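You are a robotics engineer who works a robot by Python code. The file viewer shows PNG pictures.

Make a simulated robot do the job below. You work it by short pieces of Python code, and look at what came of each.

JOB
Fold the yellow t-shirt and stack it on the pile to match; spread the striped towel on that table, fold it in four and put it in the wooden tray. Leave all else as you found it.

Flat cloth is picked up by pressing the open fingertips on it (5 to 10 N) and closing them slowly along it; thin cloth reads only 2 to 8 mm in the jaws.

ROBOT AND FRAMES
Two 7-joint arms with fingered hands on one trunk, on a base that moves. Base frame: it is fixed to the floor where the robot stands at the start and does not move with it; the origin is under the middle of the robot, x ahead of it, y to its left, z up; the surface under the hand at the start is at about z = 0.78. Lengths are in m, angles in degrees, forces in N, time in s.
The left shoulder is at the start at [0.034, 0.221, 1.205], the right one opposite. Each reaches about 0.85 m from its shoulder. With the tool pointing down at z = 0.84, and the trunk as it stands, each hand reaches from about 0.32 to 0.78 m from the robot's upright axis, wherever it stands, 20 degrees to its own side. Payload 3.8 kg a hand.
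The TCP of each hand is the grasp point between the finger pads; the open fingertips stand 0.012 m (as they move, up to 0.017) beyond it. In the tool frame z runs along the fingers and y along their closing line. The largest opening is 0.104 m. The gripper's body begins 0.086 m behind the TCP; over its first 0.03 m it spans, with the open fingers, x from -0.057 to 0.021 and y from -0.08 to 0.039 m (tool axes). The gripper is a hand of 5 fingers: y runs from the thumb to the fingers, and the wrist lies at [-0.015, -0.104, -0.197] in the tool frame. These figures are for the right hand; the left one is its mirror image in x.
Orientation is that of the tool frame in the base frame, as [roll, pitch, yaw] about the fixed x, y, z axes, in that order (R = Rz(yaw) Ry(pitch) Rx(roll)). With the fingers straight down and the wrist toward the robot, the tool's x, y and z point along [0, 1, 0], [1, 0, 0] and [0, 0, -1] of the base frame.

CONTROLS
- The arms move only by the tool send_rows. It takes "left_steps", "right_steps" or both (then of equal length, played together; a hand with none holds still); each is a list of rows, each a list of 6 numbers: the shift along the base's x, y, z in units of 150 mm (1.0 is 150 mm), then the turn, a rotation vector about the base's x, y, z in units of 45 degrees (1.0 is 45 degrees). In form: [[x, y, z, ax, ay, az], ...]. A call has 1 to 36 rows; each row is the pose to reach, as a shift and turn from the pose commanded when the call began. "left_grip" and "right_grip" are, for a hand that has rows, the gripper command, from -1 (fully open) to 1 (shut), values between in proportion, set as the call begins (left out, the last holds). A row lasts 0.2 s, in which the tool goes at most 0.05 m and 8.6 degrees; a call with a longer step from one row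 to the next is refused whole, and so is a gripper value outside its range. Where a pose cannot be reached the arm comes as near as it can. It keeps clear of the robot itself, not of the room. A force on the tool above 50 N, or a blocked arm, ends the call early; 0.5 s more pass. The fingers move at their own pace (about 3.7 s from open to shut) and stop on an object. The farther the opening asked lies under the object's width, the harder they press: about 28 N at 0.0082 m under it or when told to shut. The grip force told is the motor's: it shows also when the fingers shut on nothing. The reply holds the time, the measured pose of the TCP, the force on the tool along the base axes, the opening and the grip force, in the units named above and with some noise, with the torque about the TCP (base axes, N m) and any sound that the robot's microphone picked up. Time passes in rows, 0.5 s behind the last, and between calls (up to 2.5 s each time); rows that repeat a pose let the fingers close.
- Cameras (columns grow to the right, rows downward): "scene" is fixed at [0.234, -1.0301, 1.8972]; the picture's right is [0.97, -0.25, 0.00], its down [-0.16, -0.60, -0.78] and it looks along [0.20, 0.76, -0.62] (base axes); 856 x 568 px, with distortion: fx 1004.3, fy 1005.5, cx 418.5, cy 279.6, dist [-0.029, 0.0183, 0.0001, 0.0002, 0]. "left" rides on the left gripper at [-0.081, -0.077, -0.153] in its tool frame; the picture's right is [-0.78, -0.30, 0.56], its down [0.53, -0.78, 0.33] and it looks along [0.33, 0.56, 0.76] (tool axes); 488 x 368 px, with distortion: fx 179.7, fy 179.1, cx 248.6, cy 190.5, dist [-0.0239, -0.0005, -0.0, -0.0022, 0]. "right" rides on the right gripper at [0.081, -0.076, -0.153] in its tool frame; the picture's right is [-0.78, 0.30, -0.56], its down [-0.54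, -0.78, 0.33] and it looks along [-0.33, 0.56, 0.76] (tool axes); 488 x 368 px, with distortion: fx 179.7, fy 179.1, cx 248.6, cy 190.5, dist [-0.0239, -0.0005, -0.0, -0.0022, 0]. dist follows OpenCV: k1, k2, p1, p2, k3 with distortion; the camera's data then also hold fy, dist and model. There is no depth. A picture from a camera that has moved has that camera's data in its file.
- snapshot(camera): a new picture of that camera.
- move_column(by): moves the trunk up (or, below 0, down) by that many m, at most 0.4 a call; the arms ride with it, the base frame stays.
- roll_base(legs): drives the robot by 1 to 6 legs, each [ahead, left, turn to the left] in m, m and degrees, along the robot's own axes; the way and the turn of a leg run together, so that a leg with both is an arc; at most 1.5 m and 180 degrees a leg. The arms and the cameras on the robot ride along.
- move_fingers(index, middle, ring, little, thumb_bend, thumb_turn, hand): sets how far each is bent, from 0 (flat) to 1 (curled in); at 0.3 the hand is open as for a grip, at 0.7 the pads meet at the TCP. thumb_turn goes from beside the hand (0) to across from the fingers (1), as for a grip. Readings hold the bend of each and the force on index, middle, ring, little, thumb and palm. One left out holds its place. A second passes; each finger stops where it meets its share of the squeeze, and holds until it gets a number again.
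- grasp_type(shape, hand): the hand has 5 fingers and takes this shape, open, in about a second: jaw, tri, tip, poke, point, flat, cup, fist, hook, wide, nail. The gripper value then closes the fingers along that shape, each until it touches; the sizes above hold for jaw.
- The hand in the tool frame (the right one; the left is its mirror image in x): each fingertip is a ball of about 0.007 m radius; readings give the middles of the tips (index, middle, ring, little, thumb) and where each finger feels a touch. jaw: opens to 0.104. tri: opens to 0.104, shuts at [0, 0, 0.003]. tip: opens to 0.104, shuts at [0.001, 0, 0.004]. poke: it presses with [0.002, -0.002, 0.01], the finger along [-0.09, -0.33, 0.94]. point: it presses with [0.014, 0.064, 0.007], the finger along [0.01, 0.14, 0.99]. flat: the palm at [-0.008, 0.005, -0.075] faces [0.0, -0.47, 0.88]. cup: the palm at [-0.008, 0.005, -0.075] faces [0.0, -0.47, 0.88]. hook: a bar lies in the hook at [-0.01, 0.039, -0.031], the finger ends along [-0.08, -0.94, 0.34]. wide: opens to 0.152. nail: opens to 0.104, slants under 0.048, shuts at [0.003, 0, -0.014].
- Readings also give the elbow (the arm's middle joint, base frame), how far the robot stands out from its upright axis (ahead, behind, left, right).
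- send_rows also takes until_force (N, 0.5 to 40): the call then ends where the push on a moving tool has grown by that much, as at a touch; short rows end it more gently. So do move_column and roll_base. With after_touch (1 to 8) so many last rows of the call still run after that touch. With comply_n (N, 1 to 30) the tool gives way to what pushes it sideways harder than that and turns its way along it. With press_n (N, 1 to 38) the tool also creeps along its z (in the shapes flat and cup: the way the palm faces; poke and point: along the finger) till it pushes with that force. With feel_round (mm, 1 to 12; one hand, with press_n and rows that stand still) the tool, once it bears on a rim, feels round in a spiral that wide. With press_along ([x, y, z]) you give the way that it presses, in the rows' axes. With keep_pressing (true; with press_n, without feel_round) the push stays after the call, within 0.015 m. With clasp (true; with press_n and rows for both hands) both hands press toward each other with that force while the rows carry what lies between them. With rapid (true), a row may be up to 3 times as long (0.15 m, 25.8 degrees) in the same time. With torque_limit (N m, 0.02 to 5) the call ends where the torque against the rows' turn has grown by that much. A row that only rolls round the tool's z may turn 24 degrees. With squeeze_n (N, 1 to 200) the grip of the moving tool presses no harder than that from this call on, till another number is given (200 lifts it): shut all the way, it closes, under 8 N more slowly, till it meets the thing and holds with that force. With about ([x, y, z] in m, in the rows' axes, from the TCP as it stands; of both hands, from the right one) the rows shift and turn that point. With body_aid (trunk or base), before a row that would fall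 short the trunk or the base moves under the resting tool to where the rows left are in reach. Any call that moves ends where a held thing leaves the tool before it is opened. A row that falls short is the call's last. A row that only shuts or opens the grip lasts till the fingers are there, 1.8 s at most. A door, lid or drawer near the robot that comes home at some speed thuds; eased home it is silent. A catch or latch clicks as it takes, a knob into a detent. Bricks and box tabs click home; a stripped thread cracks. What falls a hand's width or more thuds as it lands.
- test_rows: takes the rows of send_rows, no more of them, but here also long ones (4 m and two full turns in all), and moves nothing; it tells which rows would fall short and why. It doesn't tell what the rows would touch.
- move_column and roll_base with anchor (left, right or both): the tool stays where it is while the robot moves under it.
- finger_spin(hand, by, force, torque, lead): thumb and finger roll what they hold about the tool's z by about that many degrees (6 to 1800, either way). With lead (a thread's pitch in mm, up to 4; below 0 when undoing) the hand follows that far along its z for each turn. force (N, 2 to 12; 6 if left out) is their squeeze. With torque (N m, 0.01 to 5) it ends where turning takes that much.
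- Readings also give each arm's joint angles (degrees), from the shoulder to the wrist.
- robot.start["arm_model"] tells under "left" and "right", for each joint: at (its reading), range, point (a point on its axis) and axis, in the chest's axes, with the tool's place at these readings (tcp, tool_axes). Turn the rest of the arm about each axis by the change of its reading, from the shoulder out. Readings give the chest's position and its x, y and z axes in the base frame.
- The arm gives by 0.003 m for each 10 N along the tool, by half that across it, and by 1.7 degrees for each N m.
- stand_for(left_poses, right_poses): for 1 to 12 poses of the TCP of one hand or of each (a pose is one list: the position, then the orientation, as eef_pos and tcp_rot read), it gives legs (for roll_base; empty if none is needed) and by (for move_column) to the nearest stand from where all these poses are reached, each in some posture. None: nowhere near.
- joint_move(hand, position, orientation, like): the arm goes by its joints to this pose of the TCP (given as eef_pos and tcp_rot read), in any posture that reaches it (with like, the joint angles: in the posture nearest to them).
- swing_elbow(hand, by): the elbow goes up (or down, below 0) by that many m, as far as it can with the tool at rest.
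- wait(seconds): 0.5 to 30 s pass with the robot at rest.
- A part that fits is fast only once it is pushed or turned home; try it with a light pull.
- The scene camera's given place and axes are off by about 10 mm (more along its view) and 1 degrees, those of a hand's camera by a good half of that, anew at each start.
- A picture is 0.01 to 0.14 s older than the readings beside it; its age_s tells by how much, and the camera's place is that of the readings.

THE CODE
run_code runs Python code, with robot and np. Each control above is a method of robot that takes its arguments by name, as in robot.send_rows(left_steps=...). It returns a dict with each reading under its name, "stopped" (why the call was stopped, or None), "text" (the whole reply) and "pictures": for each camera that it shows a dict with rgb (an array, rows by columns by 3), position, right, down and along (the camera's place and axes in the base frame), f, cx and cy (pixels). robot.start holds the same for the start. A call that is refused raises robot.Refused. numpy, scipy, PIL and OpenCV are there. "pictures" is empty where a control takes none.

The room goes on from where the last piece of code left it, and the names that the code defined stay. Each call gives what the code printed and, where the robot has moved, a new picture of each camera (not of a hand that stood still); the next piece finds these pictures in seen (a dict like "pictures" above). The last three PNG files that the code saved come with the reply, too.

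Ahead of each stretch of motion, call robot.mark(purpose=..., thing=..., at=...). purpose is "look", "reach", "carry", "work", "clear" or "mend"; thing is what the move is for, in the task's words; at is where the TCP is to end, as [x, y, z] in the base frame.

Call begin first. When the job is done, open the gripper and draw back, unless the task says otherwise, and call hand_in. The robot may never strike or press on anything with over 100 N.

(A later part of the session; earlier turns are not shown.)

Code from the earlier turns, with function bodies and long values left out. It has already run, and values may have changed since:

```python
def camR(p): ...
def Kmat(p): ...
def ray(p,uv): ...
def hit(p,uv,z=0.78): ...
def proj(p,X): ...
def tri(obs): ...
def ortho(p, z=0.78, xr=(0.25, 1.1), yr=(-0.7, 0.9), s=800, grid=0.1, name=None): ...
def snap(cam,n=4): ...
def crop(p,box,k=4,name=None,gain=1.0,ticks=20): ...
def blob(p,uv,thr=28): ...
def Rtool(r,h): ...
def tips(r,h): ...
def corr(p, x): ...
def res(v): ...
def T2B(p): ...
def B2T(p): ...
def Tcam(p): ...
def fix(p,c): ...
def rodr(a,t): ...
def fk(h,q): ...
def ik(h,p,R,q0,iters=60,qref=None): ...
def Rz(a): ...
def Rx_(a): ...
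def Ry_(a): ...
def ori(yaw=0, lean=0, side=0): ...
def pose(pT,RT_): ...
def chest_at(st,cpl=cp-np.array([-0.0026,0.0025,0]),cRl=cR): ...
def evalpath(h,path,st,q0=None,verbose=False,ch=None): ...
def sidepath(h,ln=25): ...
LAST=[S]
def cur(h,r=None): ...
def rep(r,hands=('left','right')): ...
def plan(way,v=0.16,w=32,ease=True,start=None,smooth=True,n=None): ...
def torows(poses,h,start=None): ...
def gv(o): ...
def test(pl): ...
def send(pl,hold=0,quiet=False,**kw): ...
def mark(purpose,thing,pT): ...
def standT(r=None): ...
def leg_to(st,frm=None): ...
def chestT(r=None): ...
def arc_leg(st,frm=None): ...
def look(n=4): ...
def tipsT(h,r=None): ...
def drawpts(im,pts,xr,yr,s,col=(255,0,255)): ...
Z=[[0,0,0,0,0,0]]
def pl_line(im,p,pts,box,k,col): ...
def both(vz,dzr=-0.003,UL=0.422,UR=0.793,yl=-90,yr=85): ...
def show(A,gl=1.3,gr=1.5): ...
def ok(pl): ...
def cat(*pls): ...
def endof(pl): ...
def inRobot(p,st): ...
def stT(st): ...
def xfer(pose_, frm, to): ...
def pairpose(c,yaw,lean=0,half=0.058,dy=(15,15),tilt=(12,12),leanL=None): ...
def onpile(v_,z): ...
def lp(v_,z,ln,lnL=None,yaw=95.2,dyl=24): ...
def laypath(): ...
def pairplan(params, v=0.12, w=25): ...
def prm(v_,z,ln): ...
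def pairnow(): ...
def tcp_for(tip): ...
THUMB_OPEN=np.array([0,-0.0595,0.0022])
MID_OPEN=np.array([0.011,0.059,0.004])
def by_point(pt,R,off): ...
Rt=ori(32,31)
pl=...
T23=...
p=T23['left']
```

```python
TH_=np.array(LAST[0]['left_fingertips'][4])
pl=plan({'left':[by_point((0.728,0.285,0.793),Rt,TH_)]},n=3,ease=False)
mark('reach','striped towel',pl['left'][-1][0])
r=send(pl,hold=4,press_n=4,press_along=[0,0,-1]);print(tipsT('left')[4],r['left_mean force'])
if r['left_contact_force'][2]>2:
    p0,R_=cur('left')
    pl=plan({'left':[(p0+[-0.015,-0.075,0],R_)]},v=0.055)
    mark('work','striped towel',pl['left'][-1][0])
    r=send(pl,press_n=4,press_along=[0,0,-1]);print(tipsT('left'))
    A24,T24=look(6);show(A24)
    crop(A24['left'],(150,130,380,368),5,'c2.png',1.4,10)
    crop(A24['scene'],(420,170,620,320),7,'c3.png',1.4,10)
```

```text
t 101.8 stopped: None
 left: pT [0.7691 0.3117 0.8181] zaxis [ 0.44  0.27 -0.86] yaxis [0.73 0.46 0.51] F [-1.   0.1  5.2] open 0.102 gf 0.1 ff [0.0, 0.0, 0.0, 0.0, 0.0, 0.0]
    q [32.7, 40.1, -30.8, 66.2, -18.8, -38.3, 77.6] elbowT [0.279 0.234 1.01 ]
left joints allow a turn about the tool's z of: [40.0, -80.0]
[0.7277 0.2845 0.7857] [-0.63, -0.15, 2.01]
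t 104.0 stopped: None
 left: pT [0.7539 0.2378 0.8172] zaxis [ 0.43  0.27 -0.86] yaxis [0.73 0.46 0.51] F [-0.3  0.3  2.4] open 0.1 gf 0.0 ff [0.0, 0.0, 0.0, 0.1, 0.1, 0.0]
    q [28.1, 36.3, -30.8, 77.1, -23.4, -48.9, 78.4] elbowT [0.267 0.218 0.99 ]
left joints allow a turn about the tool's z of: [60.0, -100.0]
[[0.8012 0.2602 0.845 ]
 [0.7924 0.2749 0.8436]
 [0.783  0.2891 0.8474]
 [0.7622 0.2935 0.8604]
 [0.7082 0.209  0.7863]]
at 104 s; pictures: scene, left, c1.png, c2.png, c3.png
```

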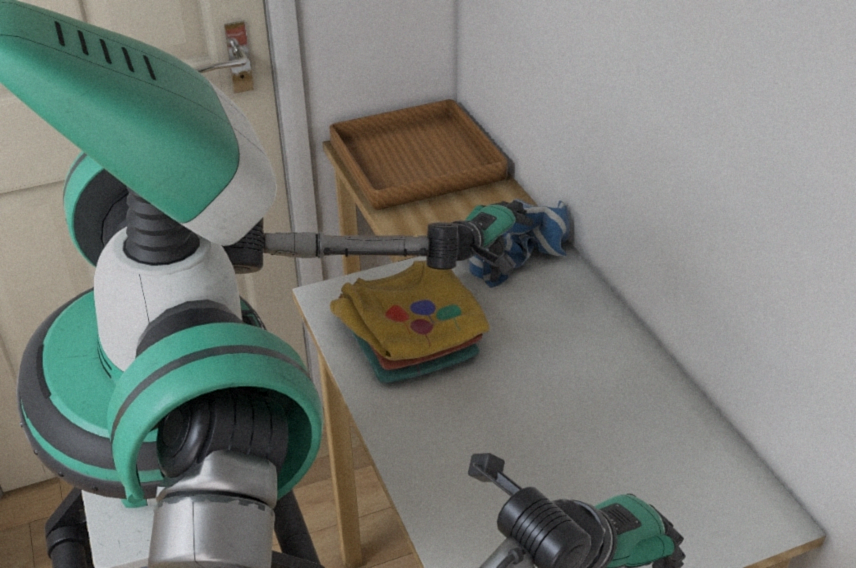

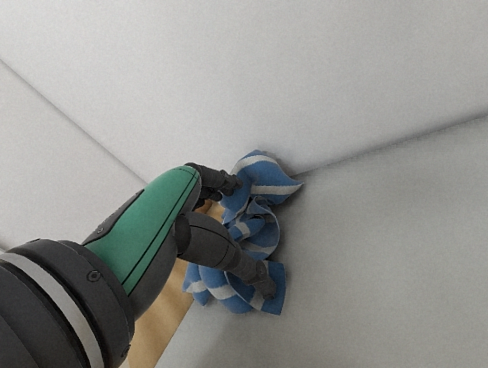

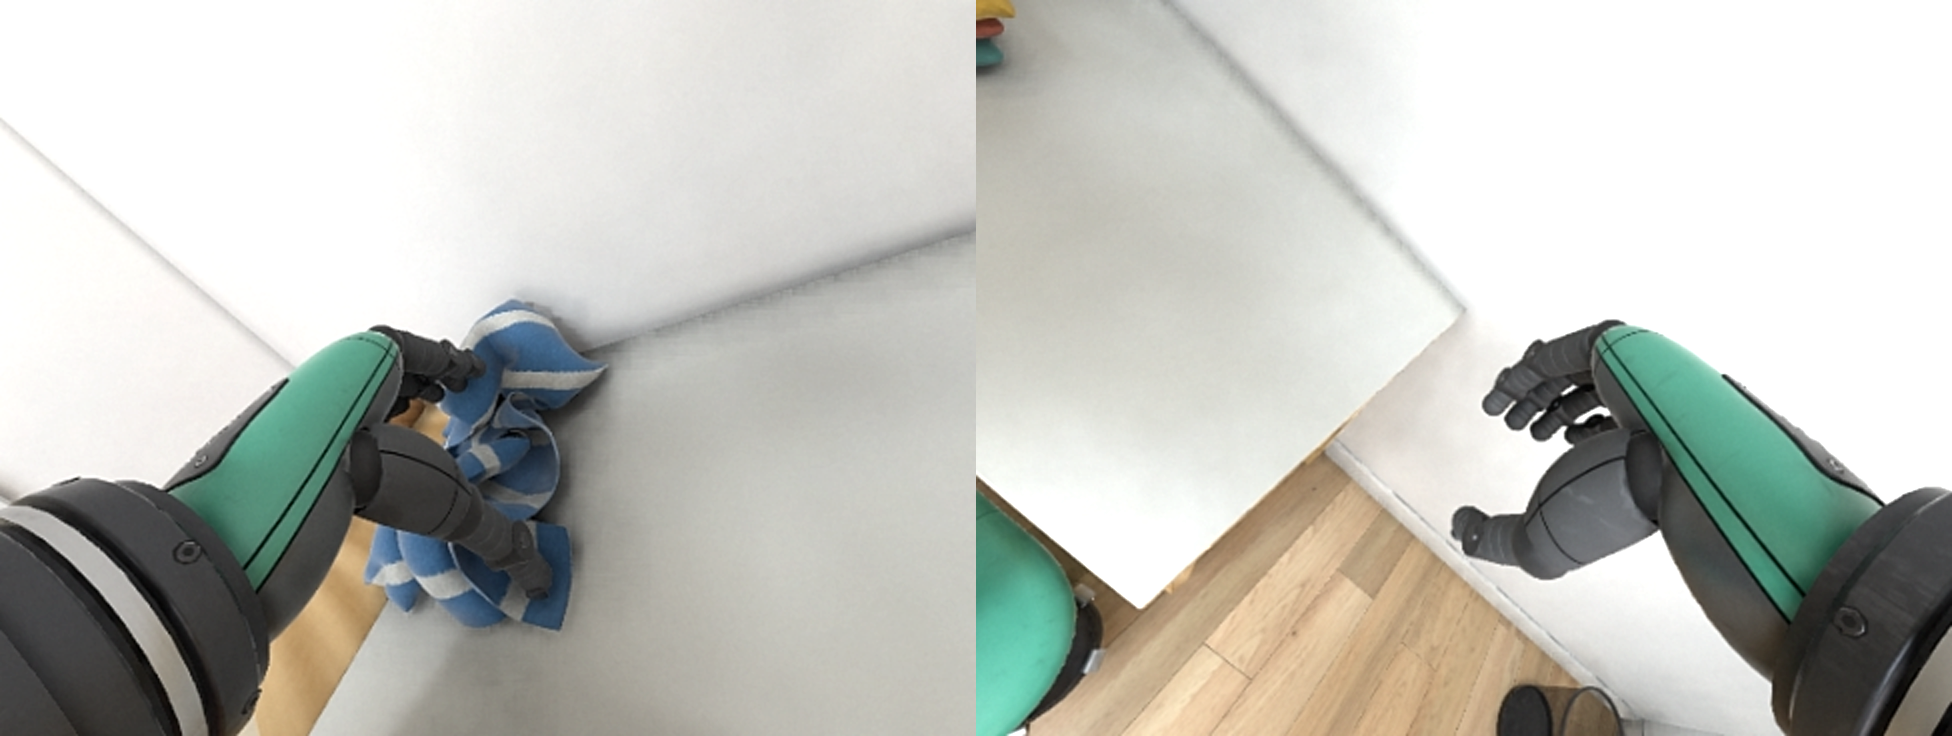

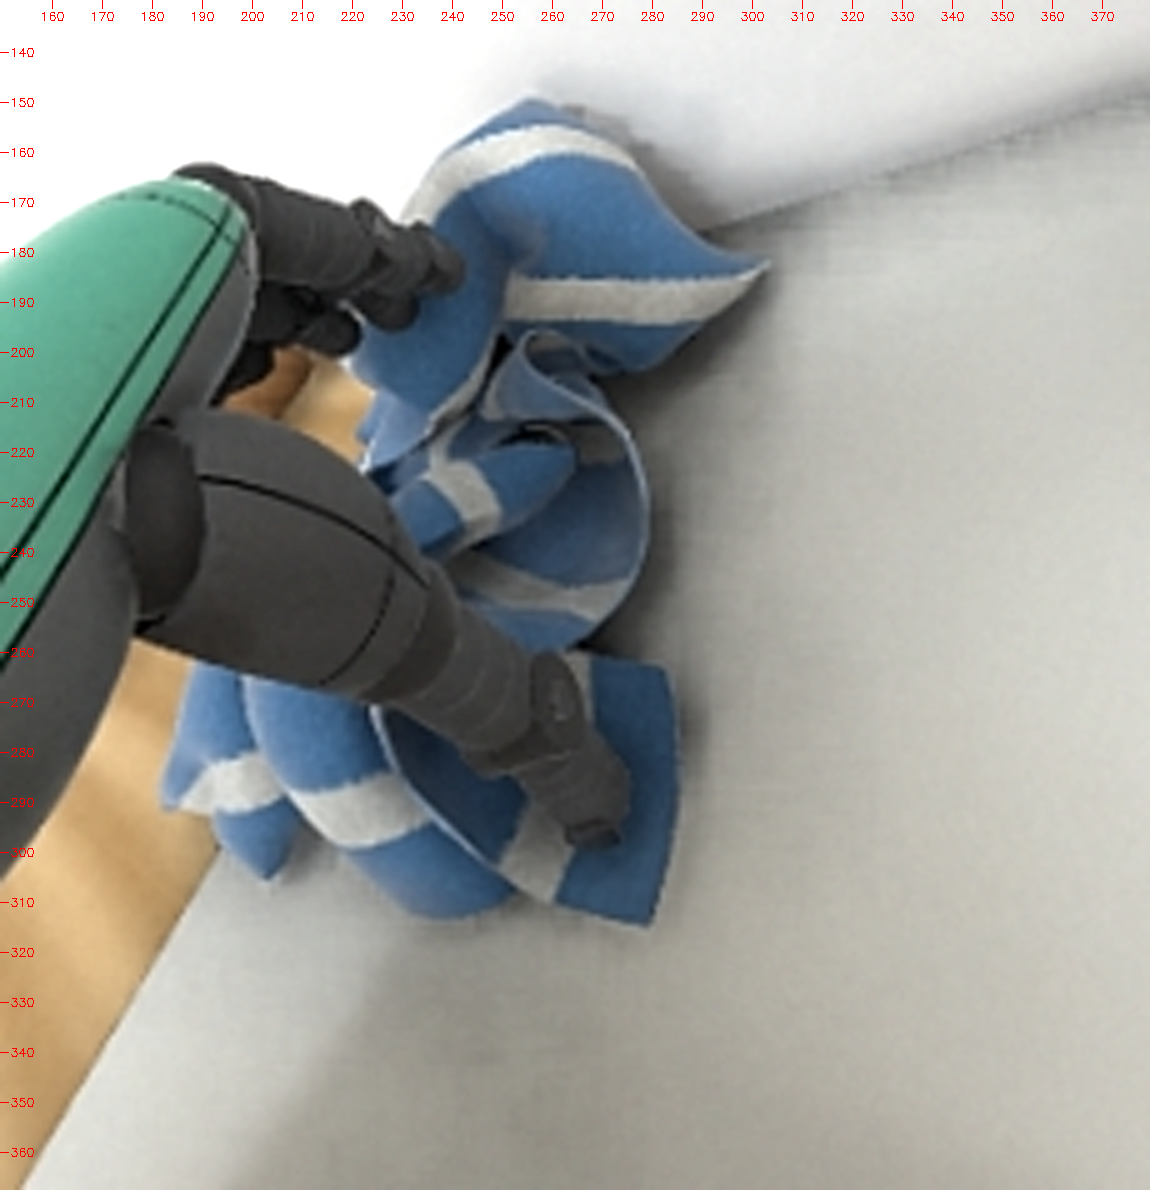

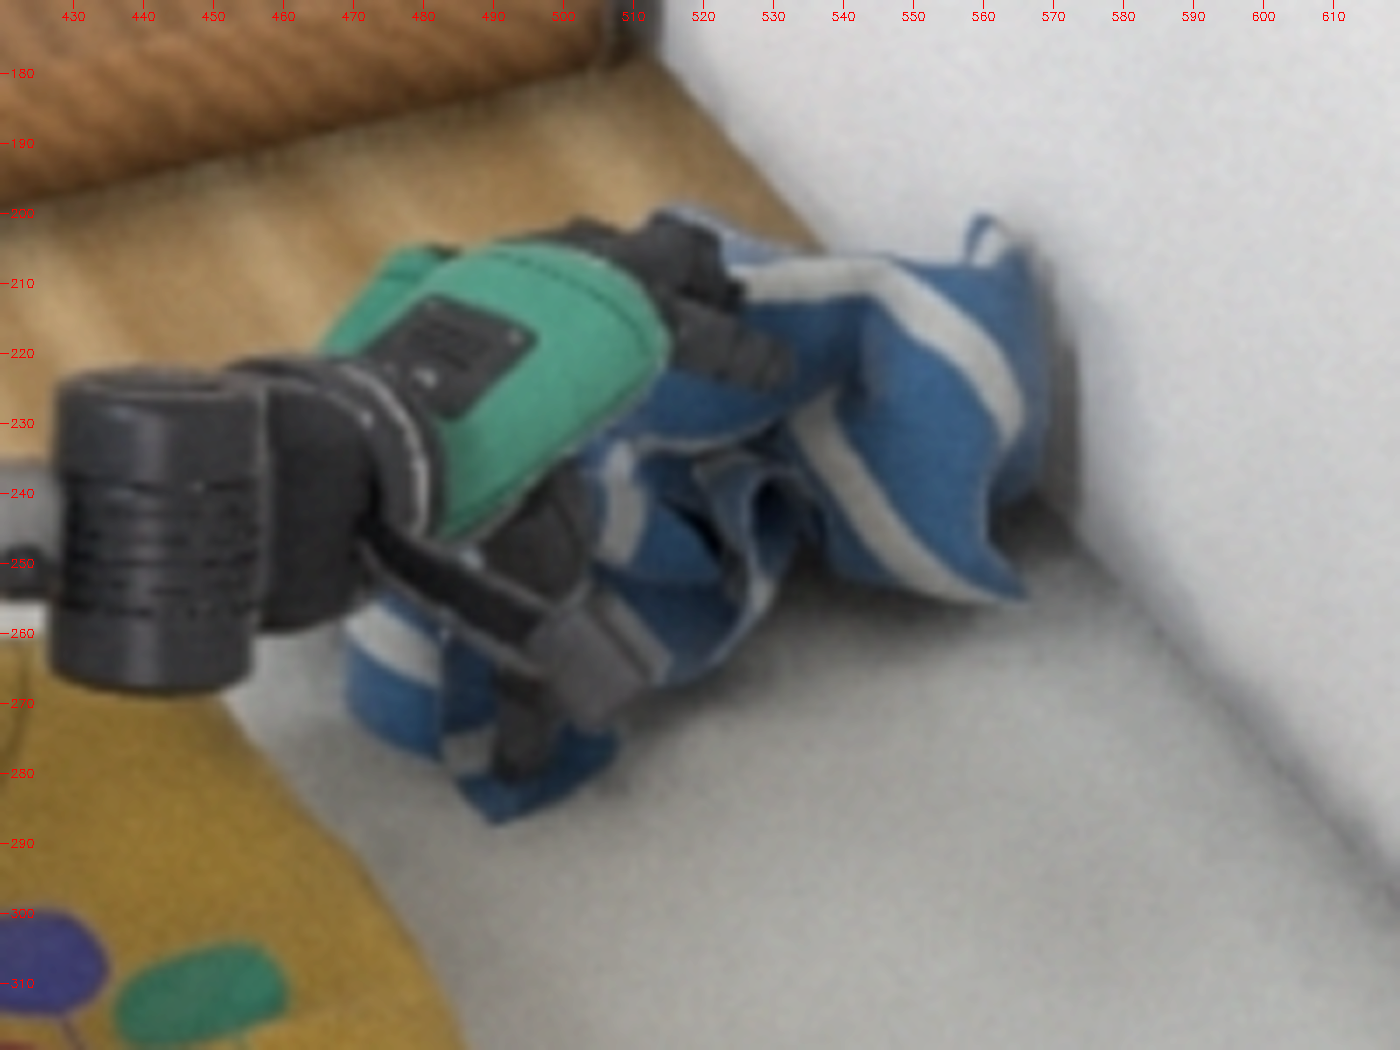

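```python
TH_=np.array(LAST[0]['left_fingertips'][4]);t0=tipsT('left')[4]
pl=plan({'left':[by_point((0.705,0.11,t0[2]),ori(42,31),TH_),by_point((0.685,0.01,t0[2]),ori(52,31),TH_)]},v=0.08)
if ok(pl):
    mark('work','striped towel',pl['left'][-1][0])
    r=send(pl,press_n=4,press_along=[0,0,-1]);print(tipsT('left'))
    A25,T25=look(6);show(A25)
    crop(A25['left'],(130,110,380,368),5,'c2.png',1.4,10)
    crop(A25['scene'],(420,170,640,400),5,'c3.png',1.4,10)
```

```text
t 107.4 stopped: None
 left: pT [0.7185 0.0521 0.8189] zaxis [ 0.32  0.4  -0.86] yaxis [0.53 0.67 0.52] F [0.1 1.3 4. ] open 0.1 gf 0.0 ff [0.0, 0.1, 0.0, 0.0, 0.1, 0.0]
    q [32.7, 7.4, -37.4, 71.7, -46.0, -84.6, 87.1] elbowT [0.304 0.077 0.957]
left joints allow a turn about the tool's z of: [200.0, -60.0]
[[0.7556 0.0889 0.8469]
 [0.7424 0.0998 0.8456]
 [0.7288 0.11   0.8494]
 [0.7086 0.1092 0.8639]
 [0.6864 0.01   0.7875]]
at 107 s; pictures: scene, left, c1.png, c2.png, c3.png
```

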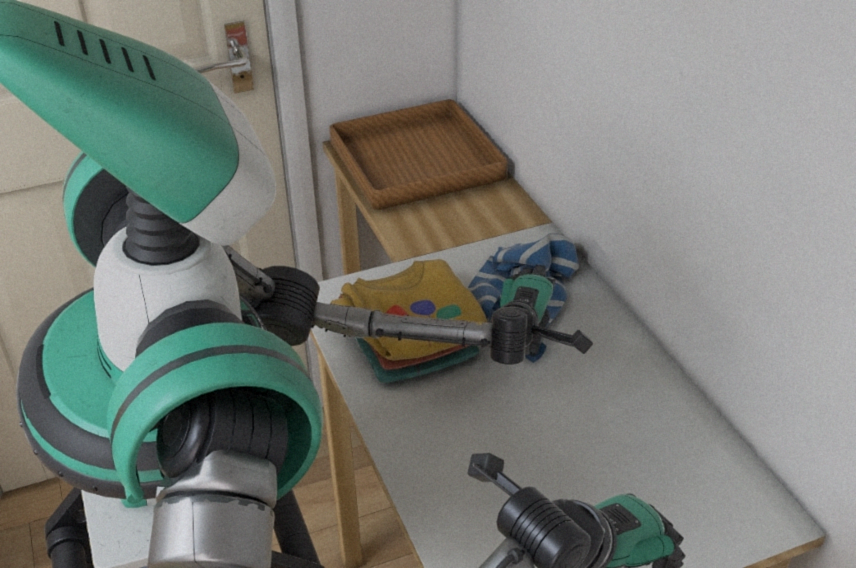

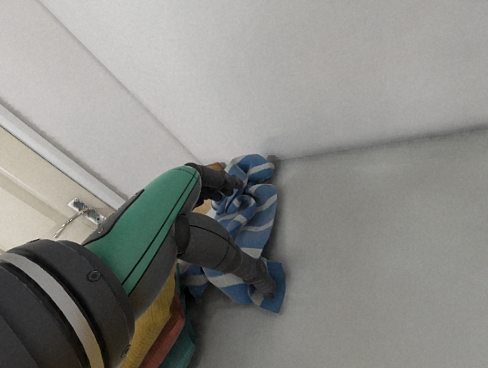

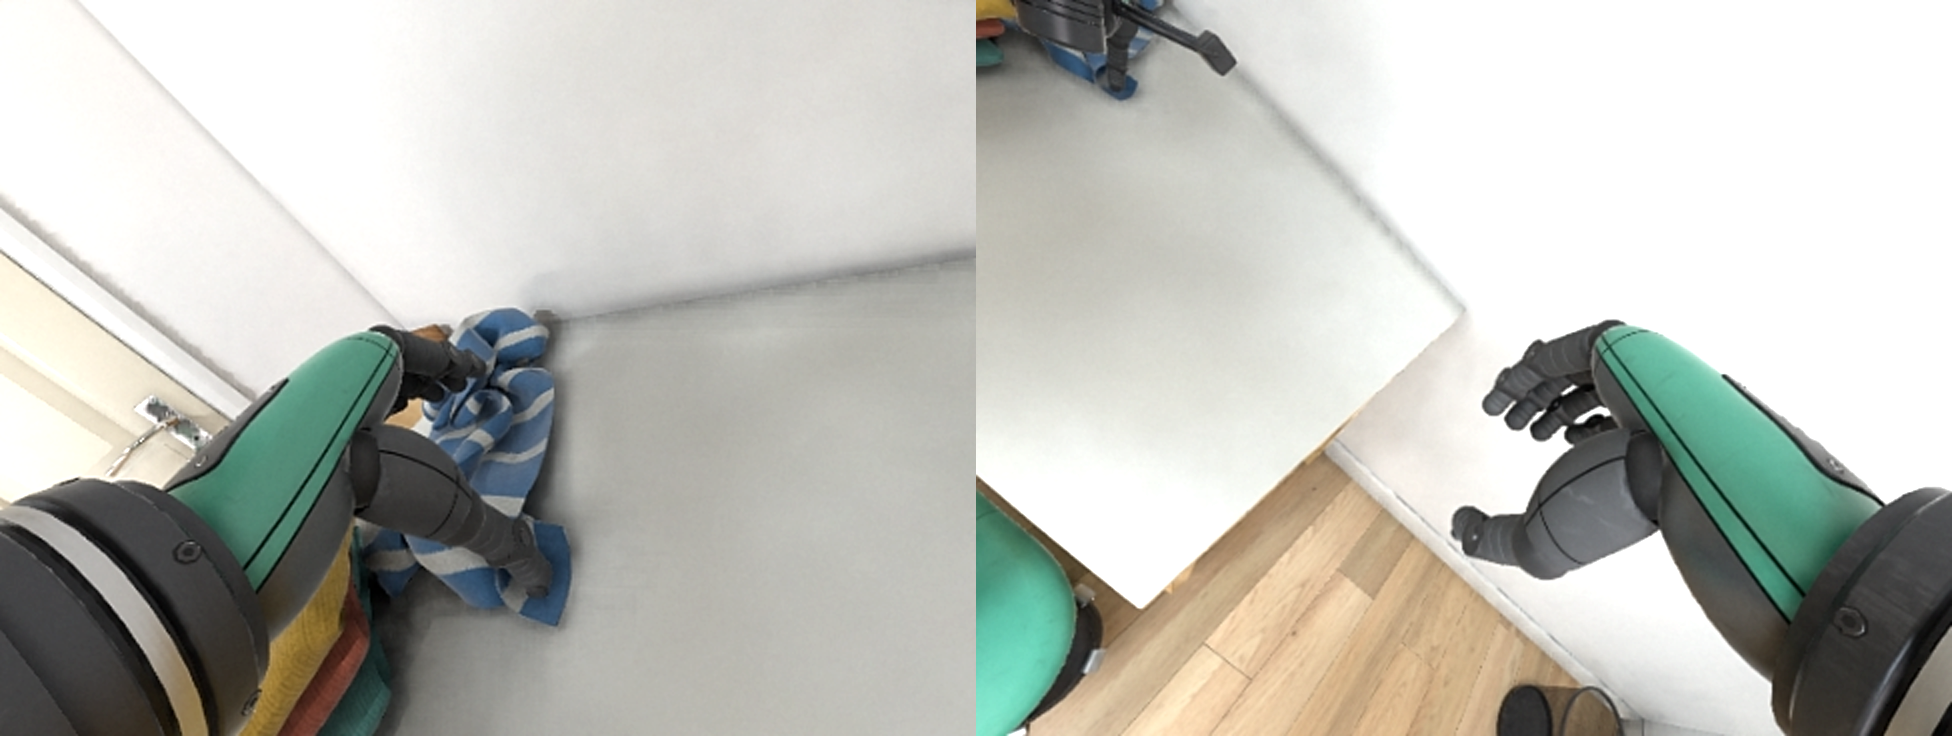

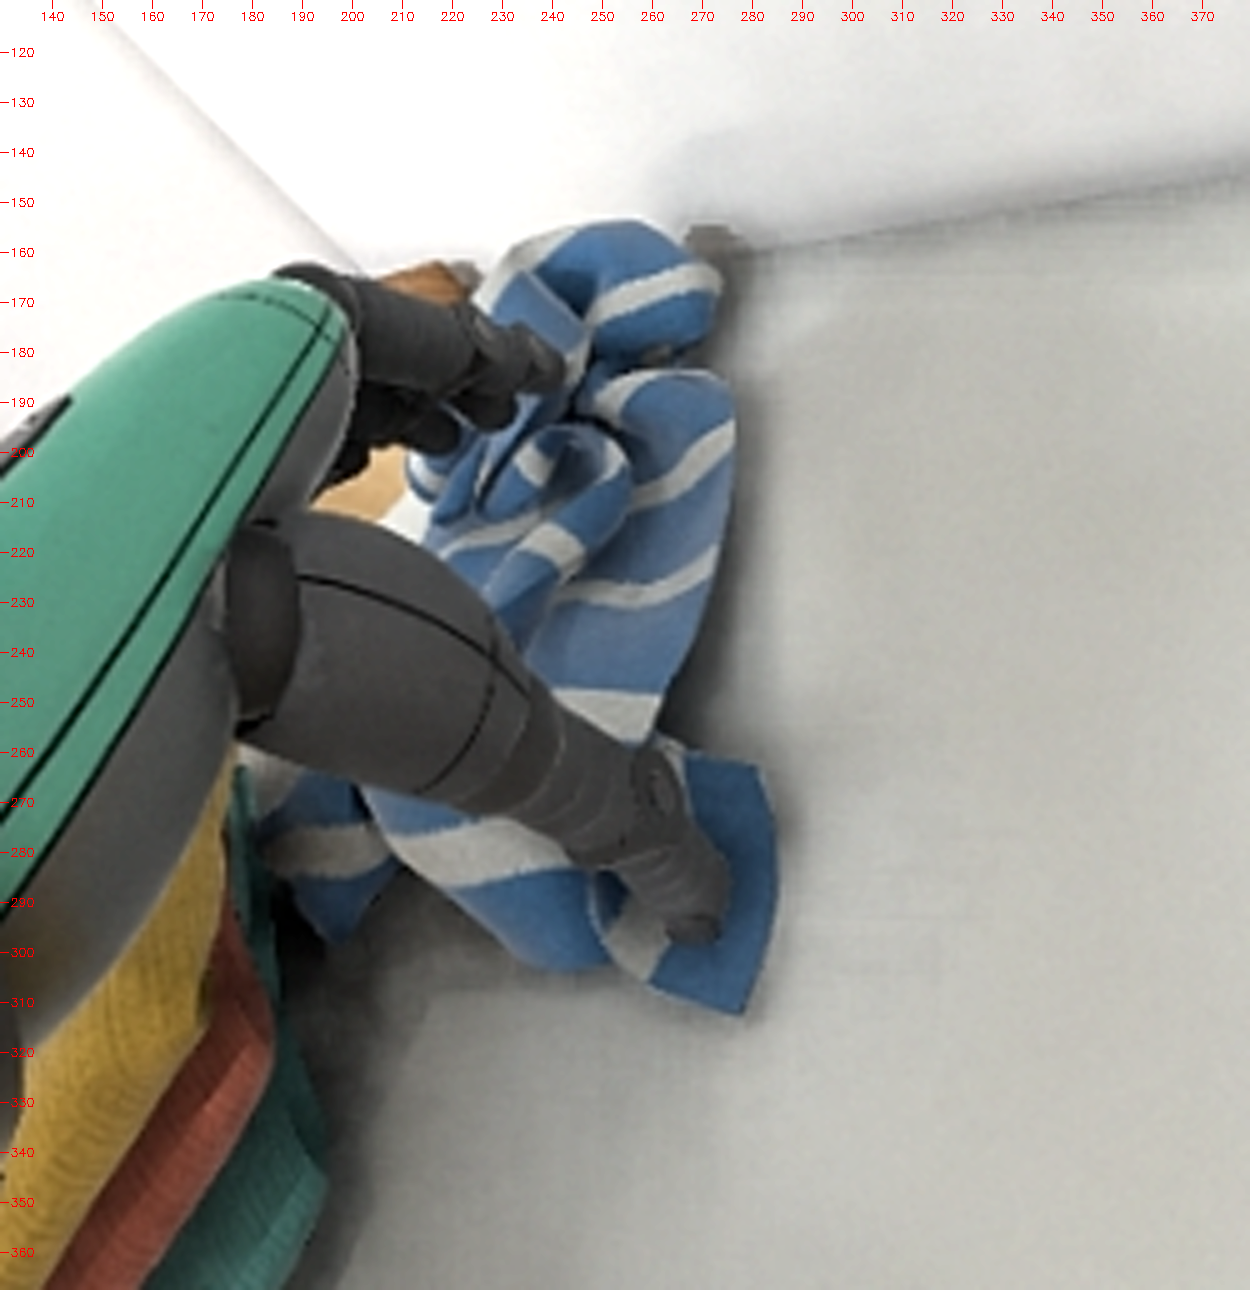

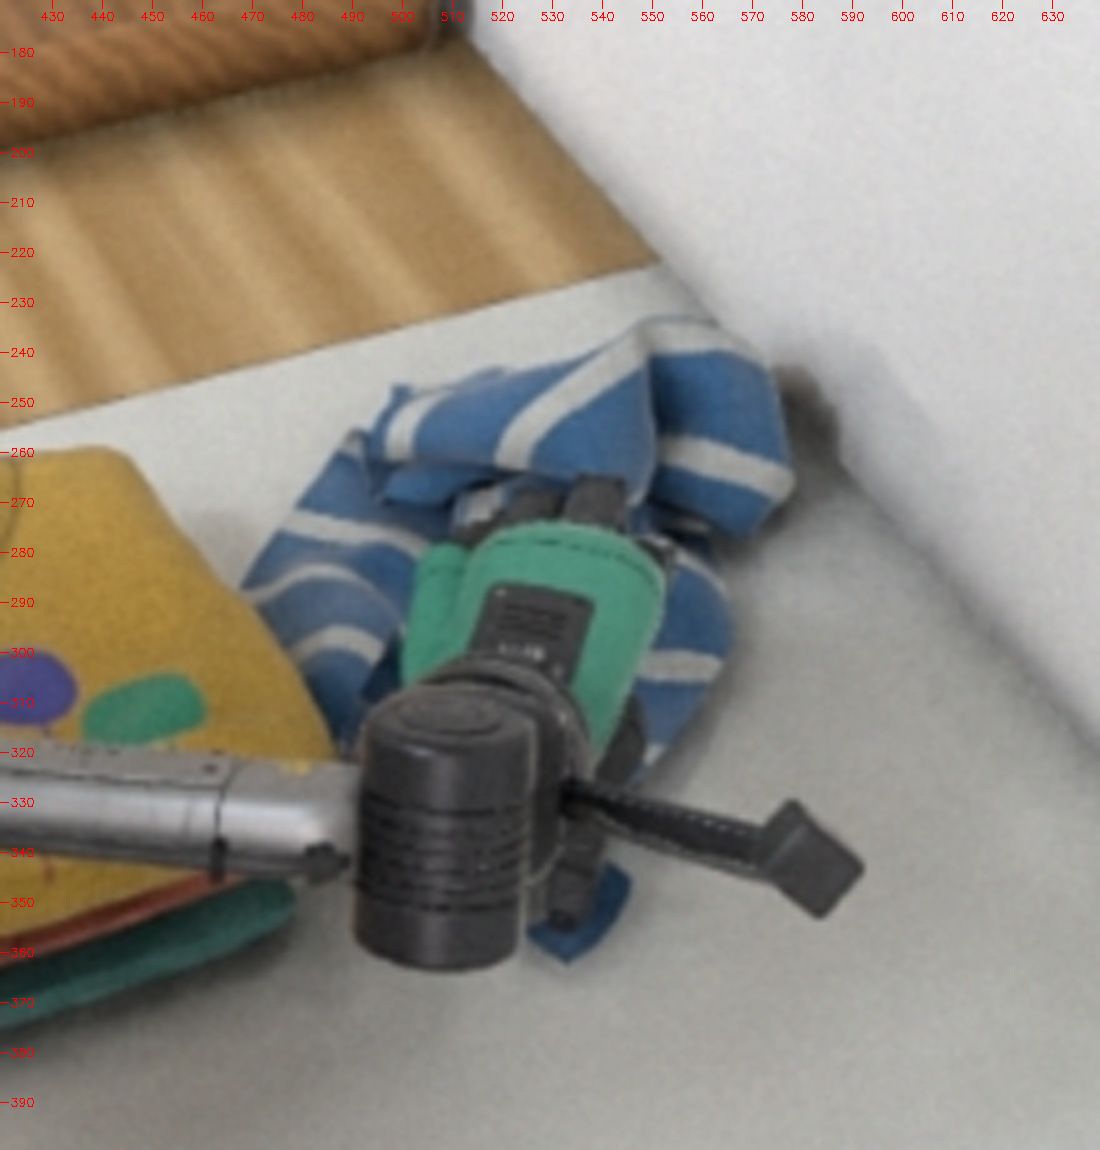

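```python
t0=tipsT('left')[4];y0=LAST[0]['left_fingertips'][4][1]
N=12;poses=[]
for i in range(N):
    f_=min(1,(i+1)*0.2/2.3)
    y=y0+(-0.0255-y0)*f_
    poses.append(by_point(t0+np.array([-0.015,-0.02,0.0])*(i+1)/N,ori(52-6*(i+1)/N,31-4*(i+1)/N),np.array([0,y,0.003])))
pl={'left':poses}
if ok(pl):
    mark('work','striped towel',poses[-1][0])
    r=send(pl,left_grip=gv(0.036),press_n=3,press_along=[0,0,-1]);print(tipsT('left'))
    A26,T26=look(6);show(A26)
    crop(A26['left'],(160,130,330,310),7,'c2.png',1.4,10)
    crop(A26['scene'],(420,200,640,420),5,'c3.png',1.4,10)
```

```text
t 110.3 stopped: None
 left: pT [0.687  0.005  0.8006] zaxis [ 0.32  0.33 -0.89] yaxis [0.61 0.65 0.46] F [0.8 1.6 6.4] open 0.0348 gf 0.1 ff [0.0, 0.1, 0.1, 0.0, 3.0, 0.0]
    q [27.1, 6.5, -39.3, 78.6, -45.0, -84.6, 85.2] elbowT [0.28  0.072 0.943]
left joints allow a turn about the tool's z of: [220.0, -80.0]
[[ 0.7082  0.0175  0.8086]
 [ 0.6955  0.0304  0.8079]
 [ 0.6824  0.0409  0.8112]
 [ 0.6687  0.0486  0.8235]
 [ 0.675  -0.0074  0.7884]]
at 111 s; pictures: scene, left, c1.png, c2.png, c3.png
```

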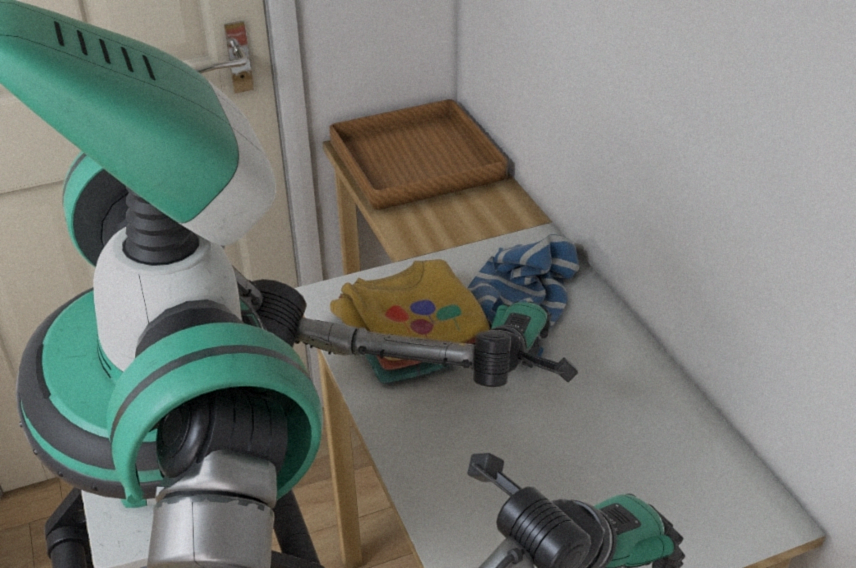

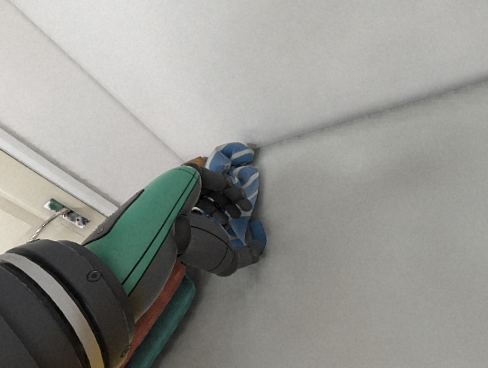

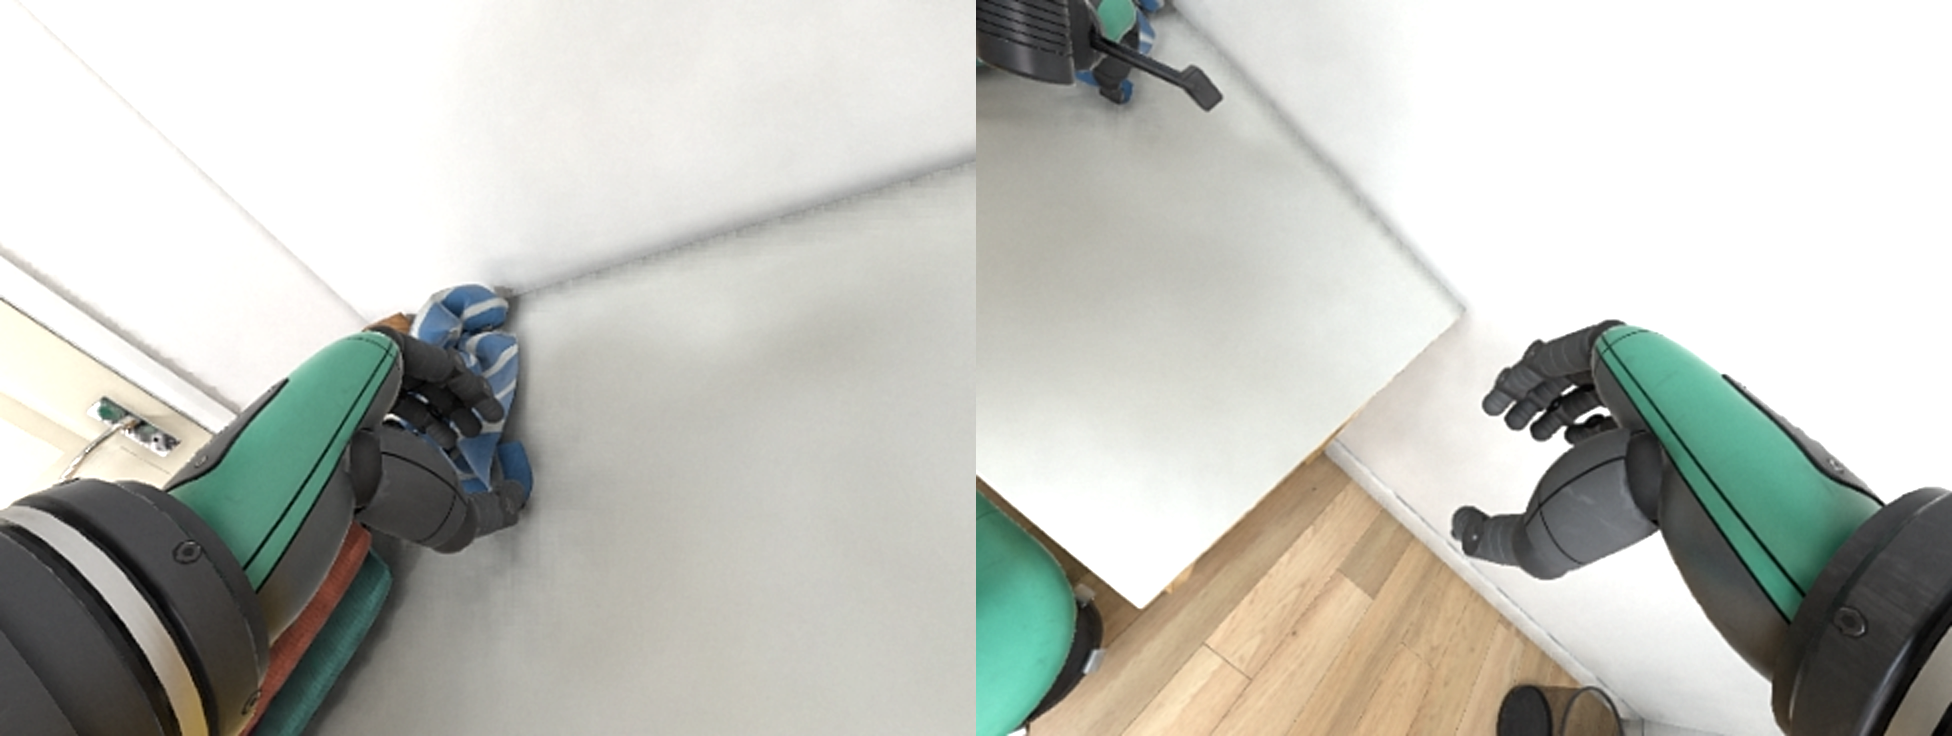

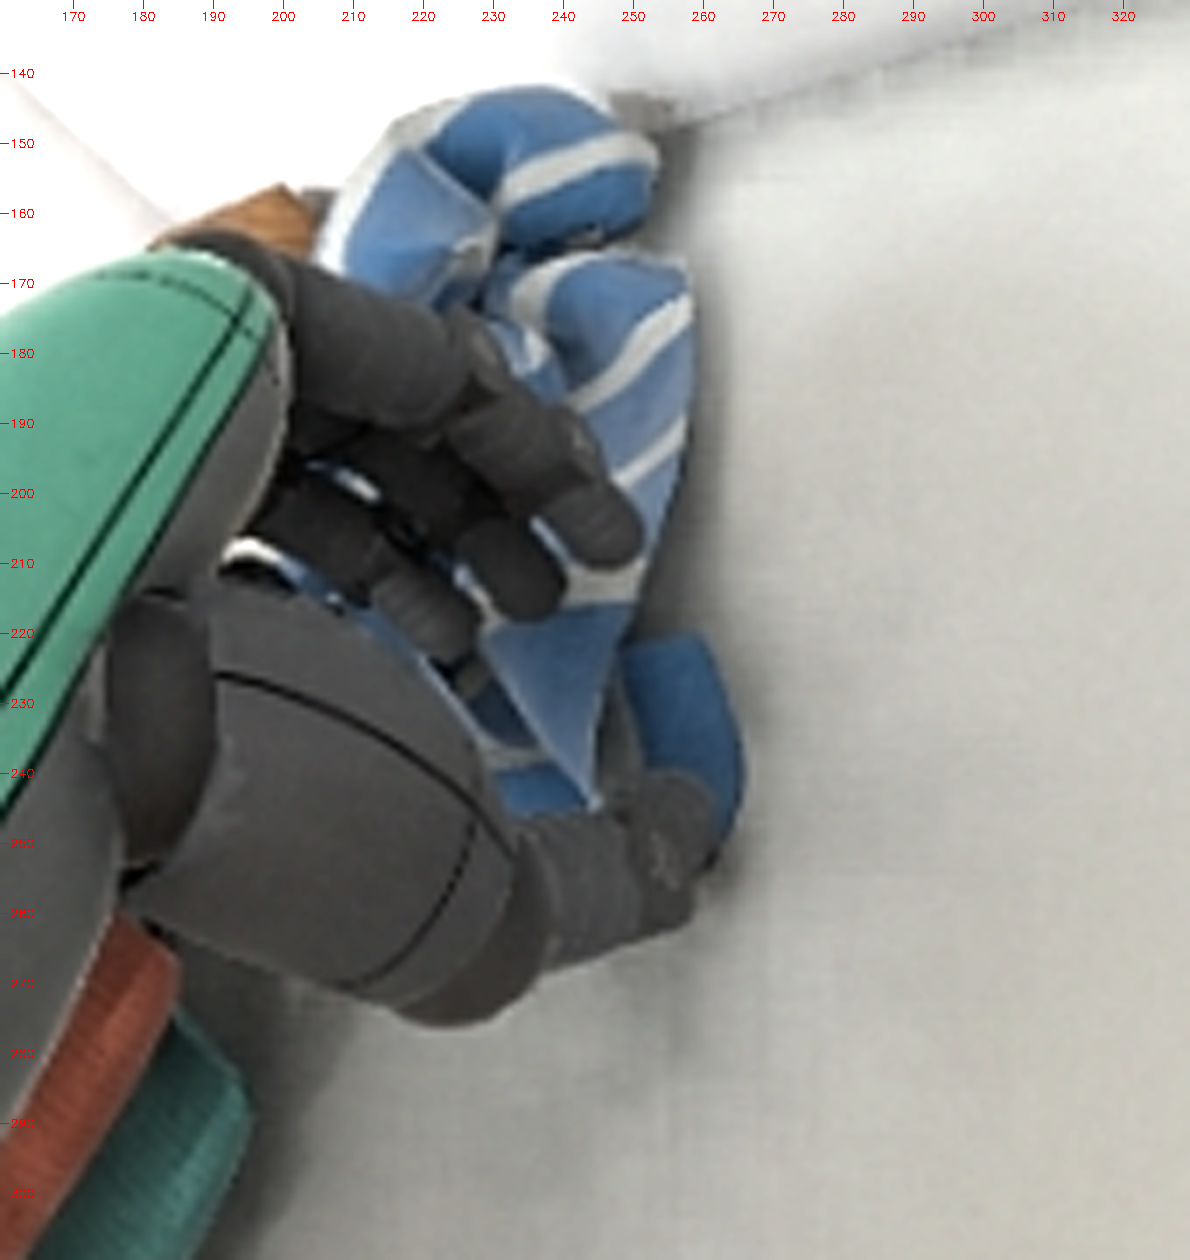

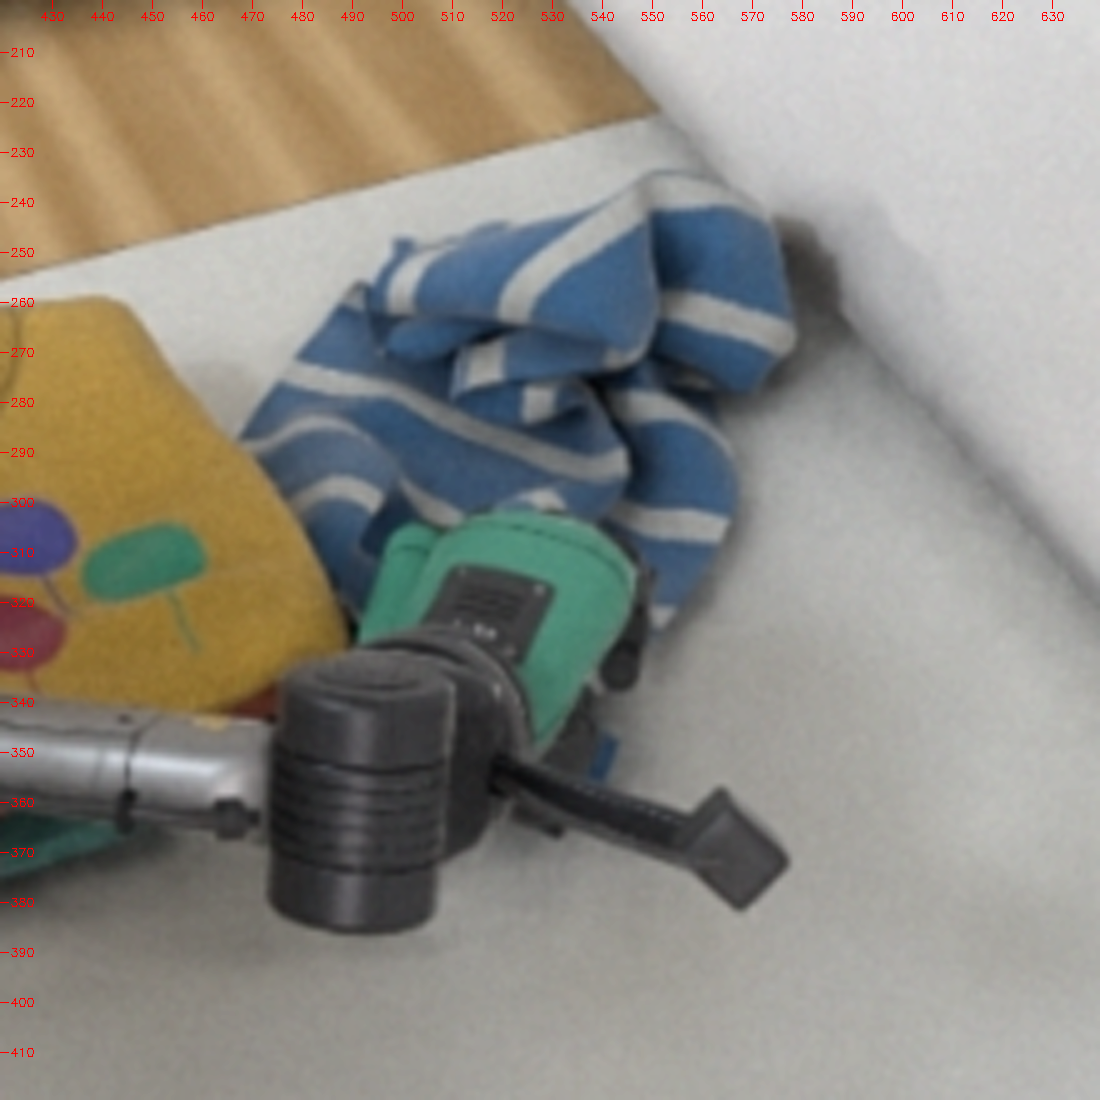

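```python
TH_=np.array(LAST[0]['left_fingertips'][4]);t0=tipsT('left')[4]
pl=plan({'left':[by_point(t0+[-0.001,-0.001,-0.0005],ori(40,15),TH_),by_point(t0+[-0.002,-0.002,-0.001],ori(36,4),TH_)]},n=5,ease=False)
if ok(pl):
    mark('work','striped towel',pl['left'][-1][0])
    r=send(pl,hold=1,press_n=6,press_along=[0,0,-1]);print(tipsT('left'),r['left_torque'])
    r=rep(robot.send_rows(left_steps=Z*7,left_grip=1,press_n=6,press_along=[0,0,-1]),('left',))
    A27,T27=look(6);show(A27)
    crop(A27['left'],(160,130,330,310),7,'c2.png',1.4,10)
```

```text
t 112.7 stopped: None
 left: pT [0.689  0.0028 0.7922] zaxis [ 0.05  0.04 -1.  ] yaxis [0.81 0.58 0.07] F [0.  0.  0.8] open 0.024 gf 1.4 ff [0.1, 0.0, 0.0, 0.0, 0.0, 0.0]
    q [28.8, 8.5, -28.2, 83.2, -17.7, -81.4, 62.0] elbowT [0.29  0.087 0.949]
left joints allow a turn about the tool's z of: [150.0, -70.0]
[[ 0.707   0.0082  0.7892]
 [ 0.6986  0.0237  0.7897]
 [ 0.6843  0.0349  0.7929]
 [ 0.6771  0.0458  0.8053]
 [ 0.6746 -0.0075  0.7892]] [-0.01, -0.01, -0.01]
t 114.2 stopped: stopped in row 1 (left hand): the held thing left the tool; the commanded pose is now the measured one
 left: pT [0.6903 0.0022 0.7912] zaxis [ 0.05  0.04 -1.  ] yaxis [0.81 0.58 0.07] F [-1.7 -0.2  6.1] open 0.0 gf 0.0 ff [0.0, 0.1, 0.1, 0.1, 5.4, 0.0]
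    q [28.9, 8.3, -28.2, 82.7, -17.8, -80.8, 62.0] elbowT [0.29  0.086 0.949]
left joints allow a turn about the tool's z of: [140.0, -70.0] |stopped in row 1 (left hand): the held thing left the tool; the commanded pose is now the measured one
at 117 s; pictures: scene, left, c1.png, c2.png
```

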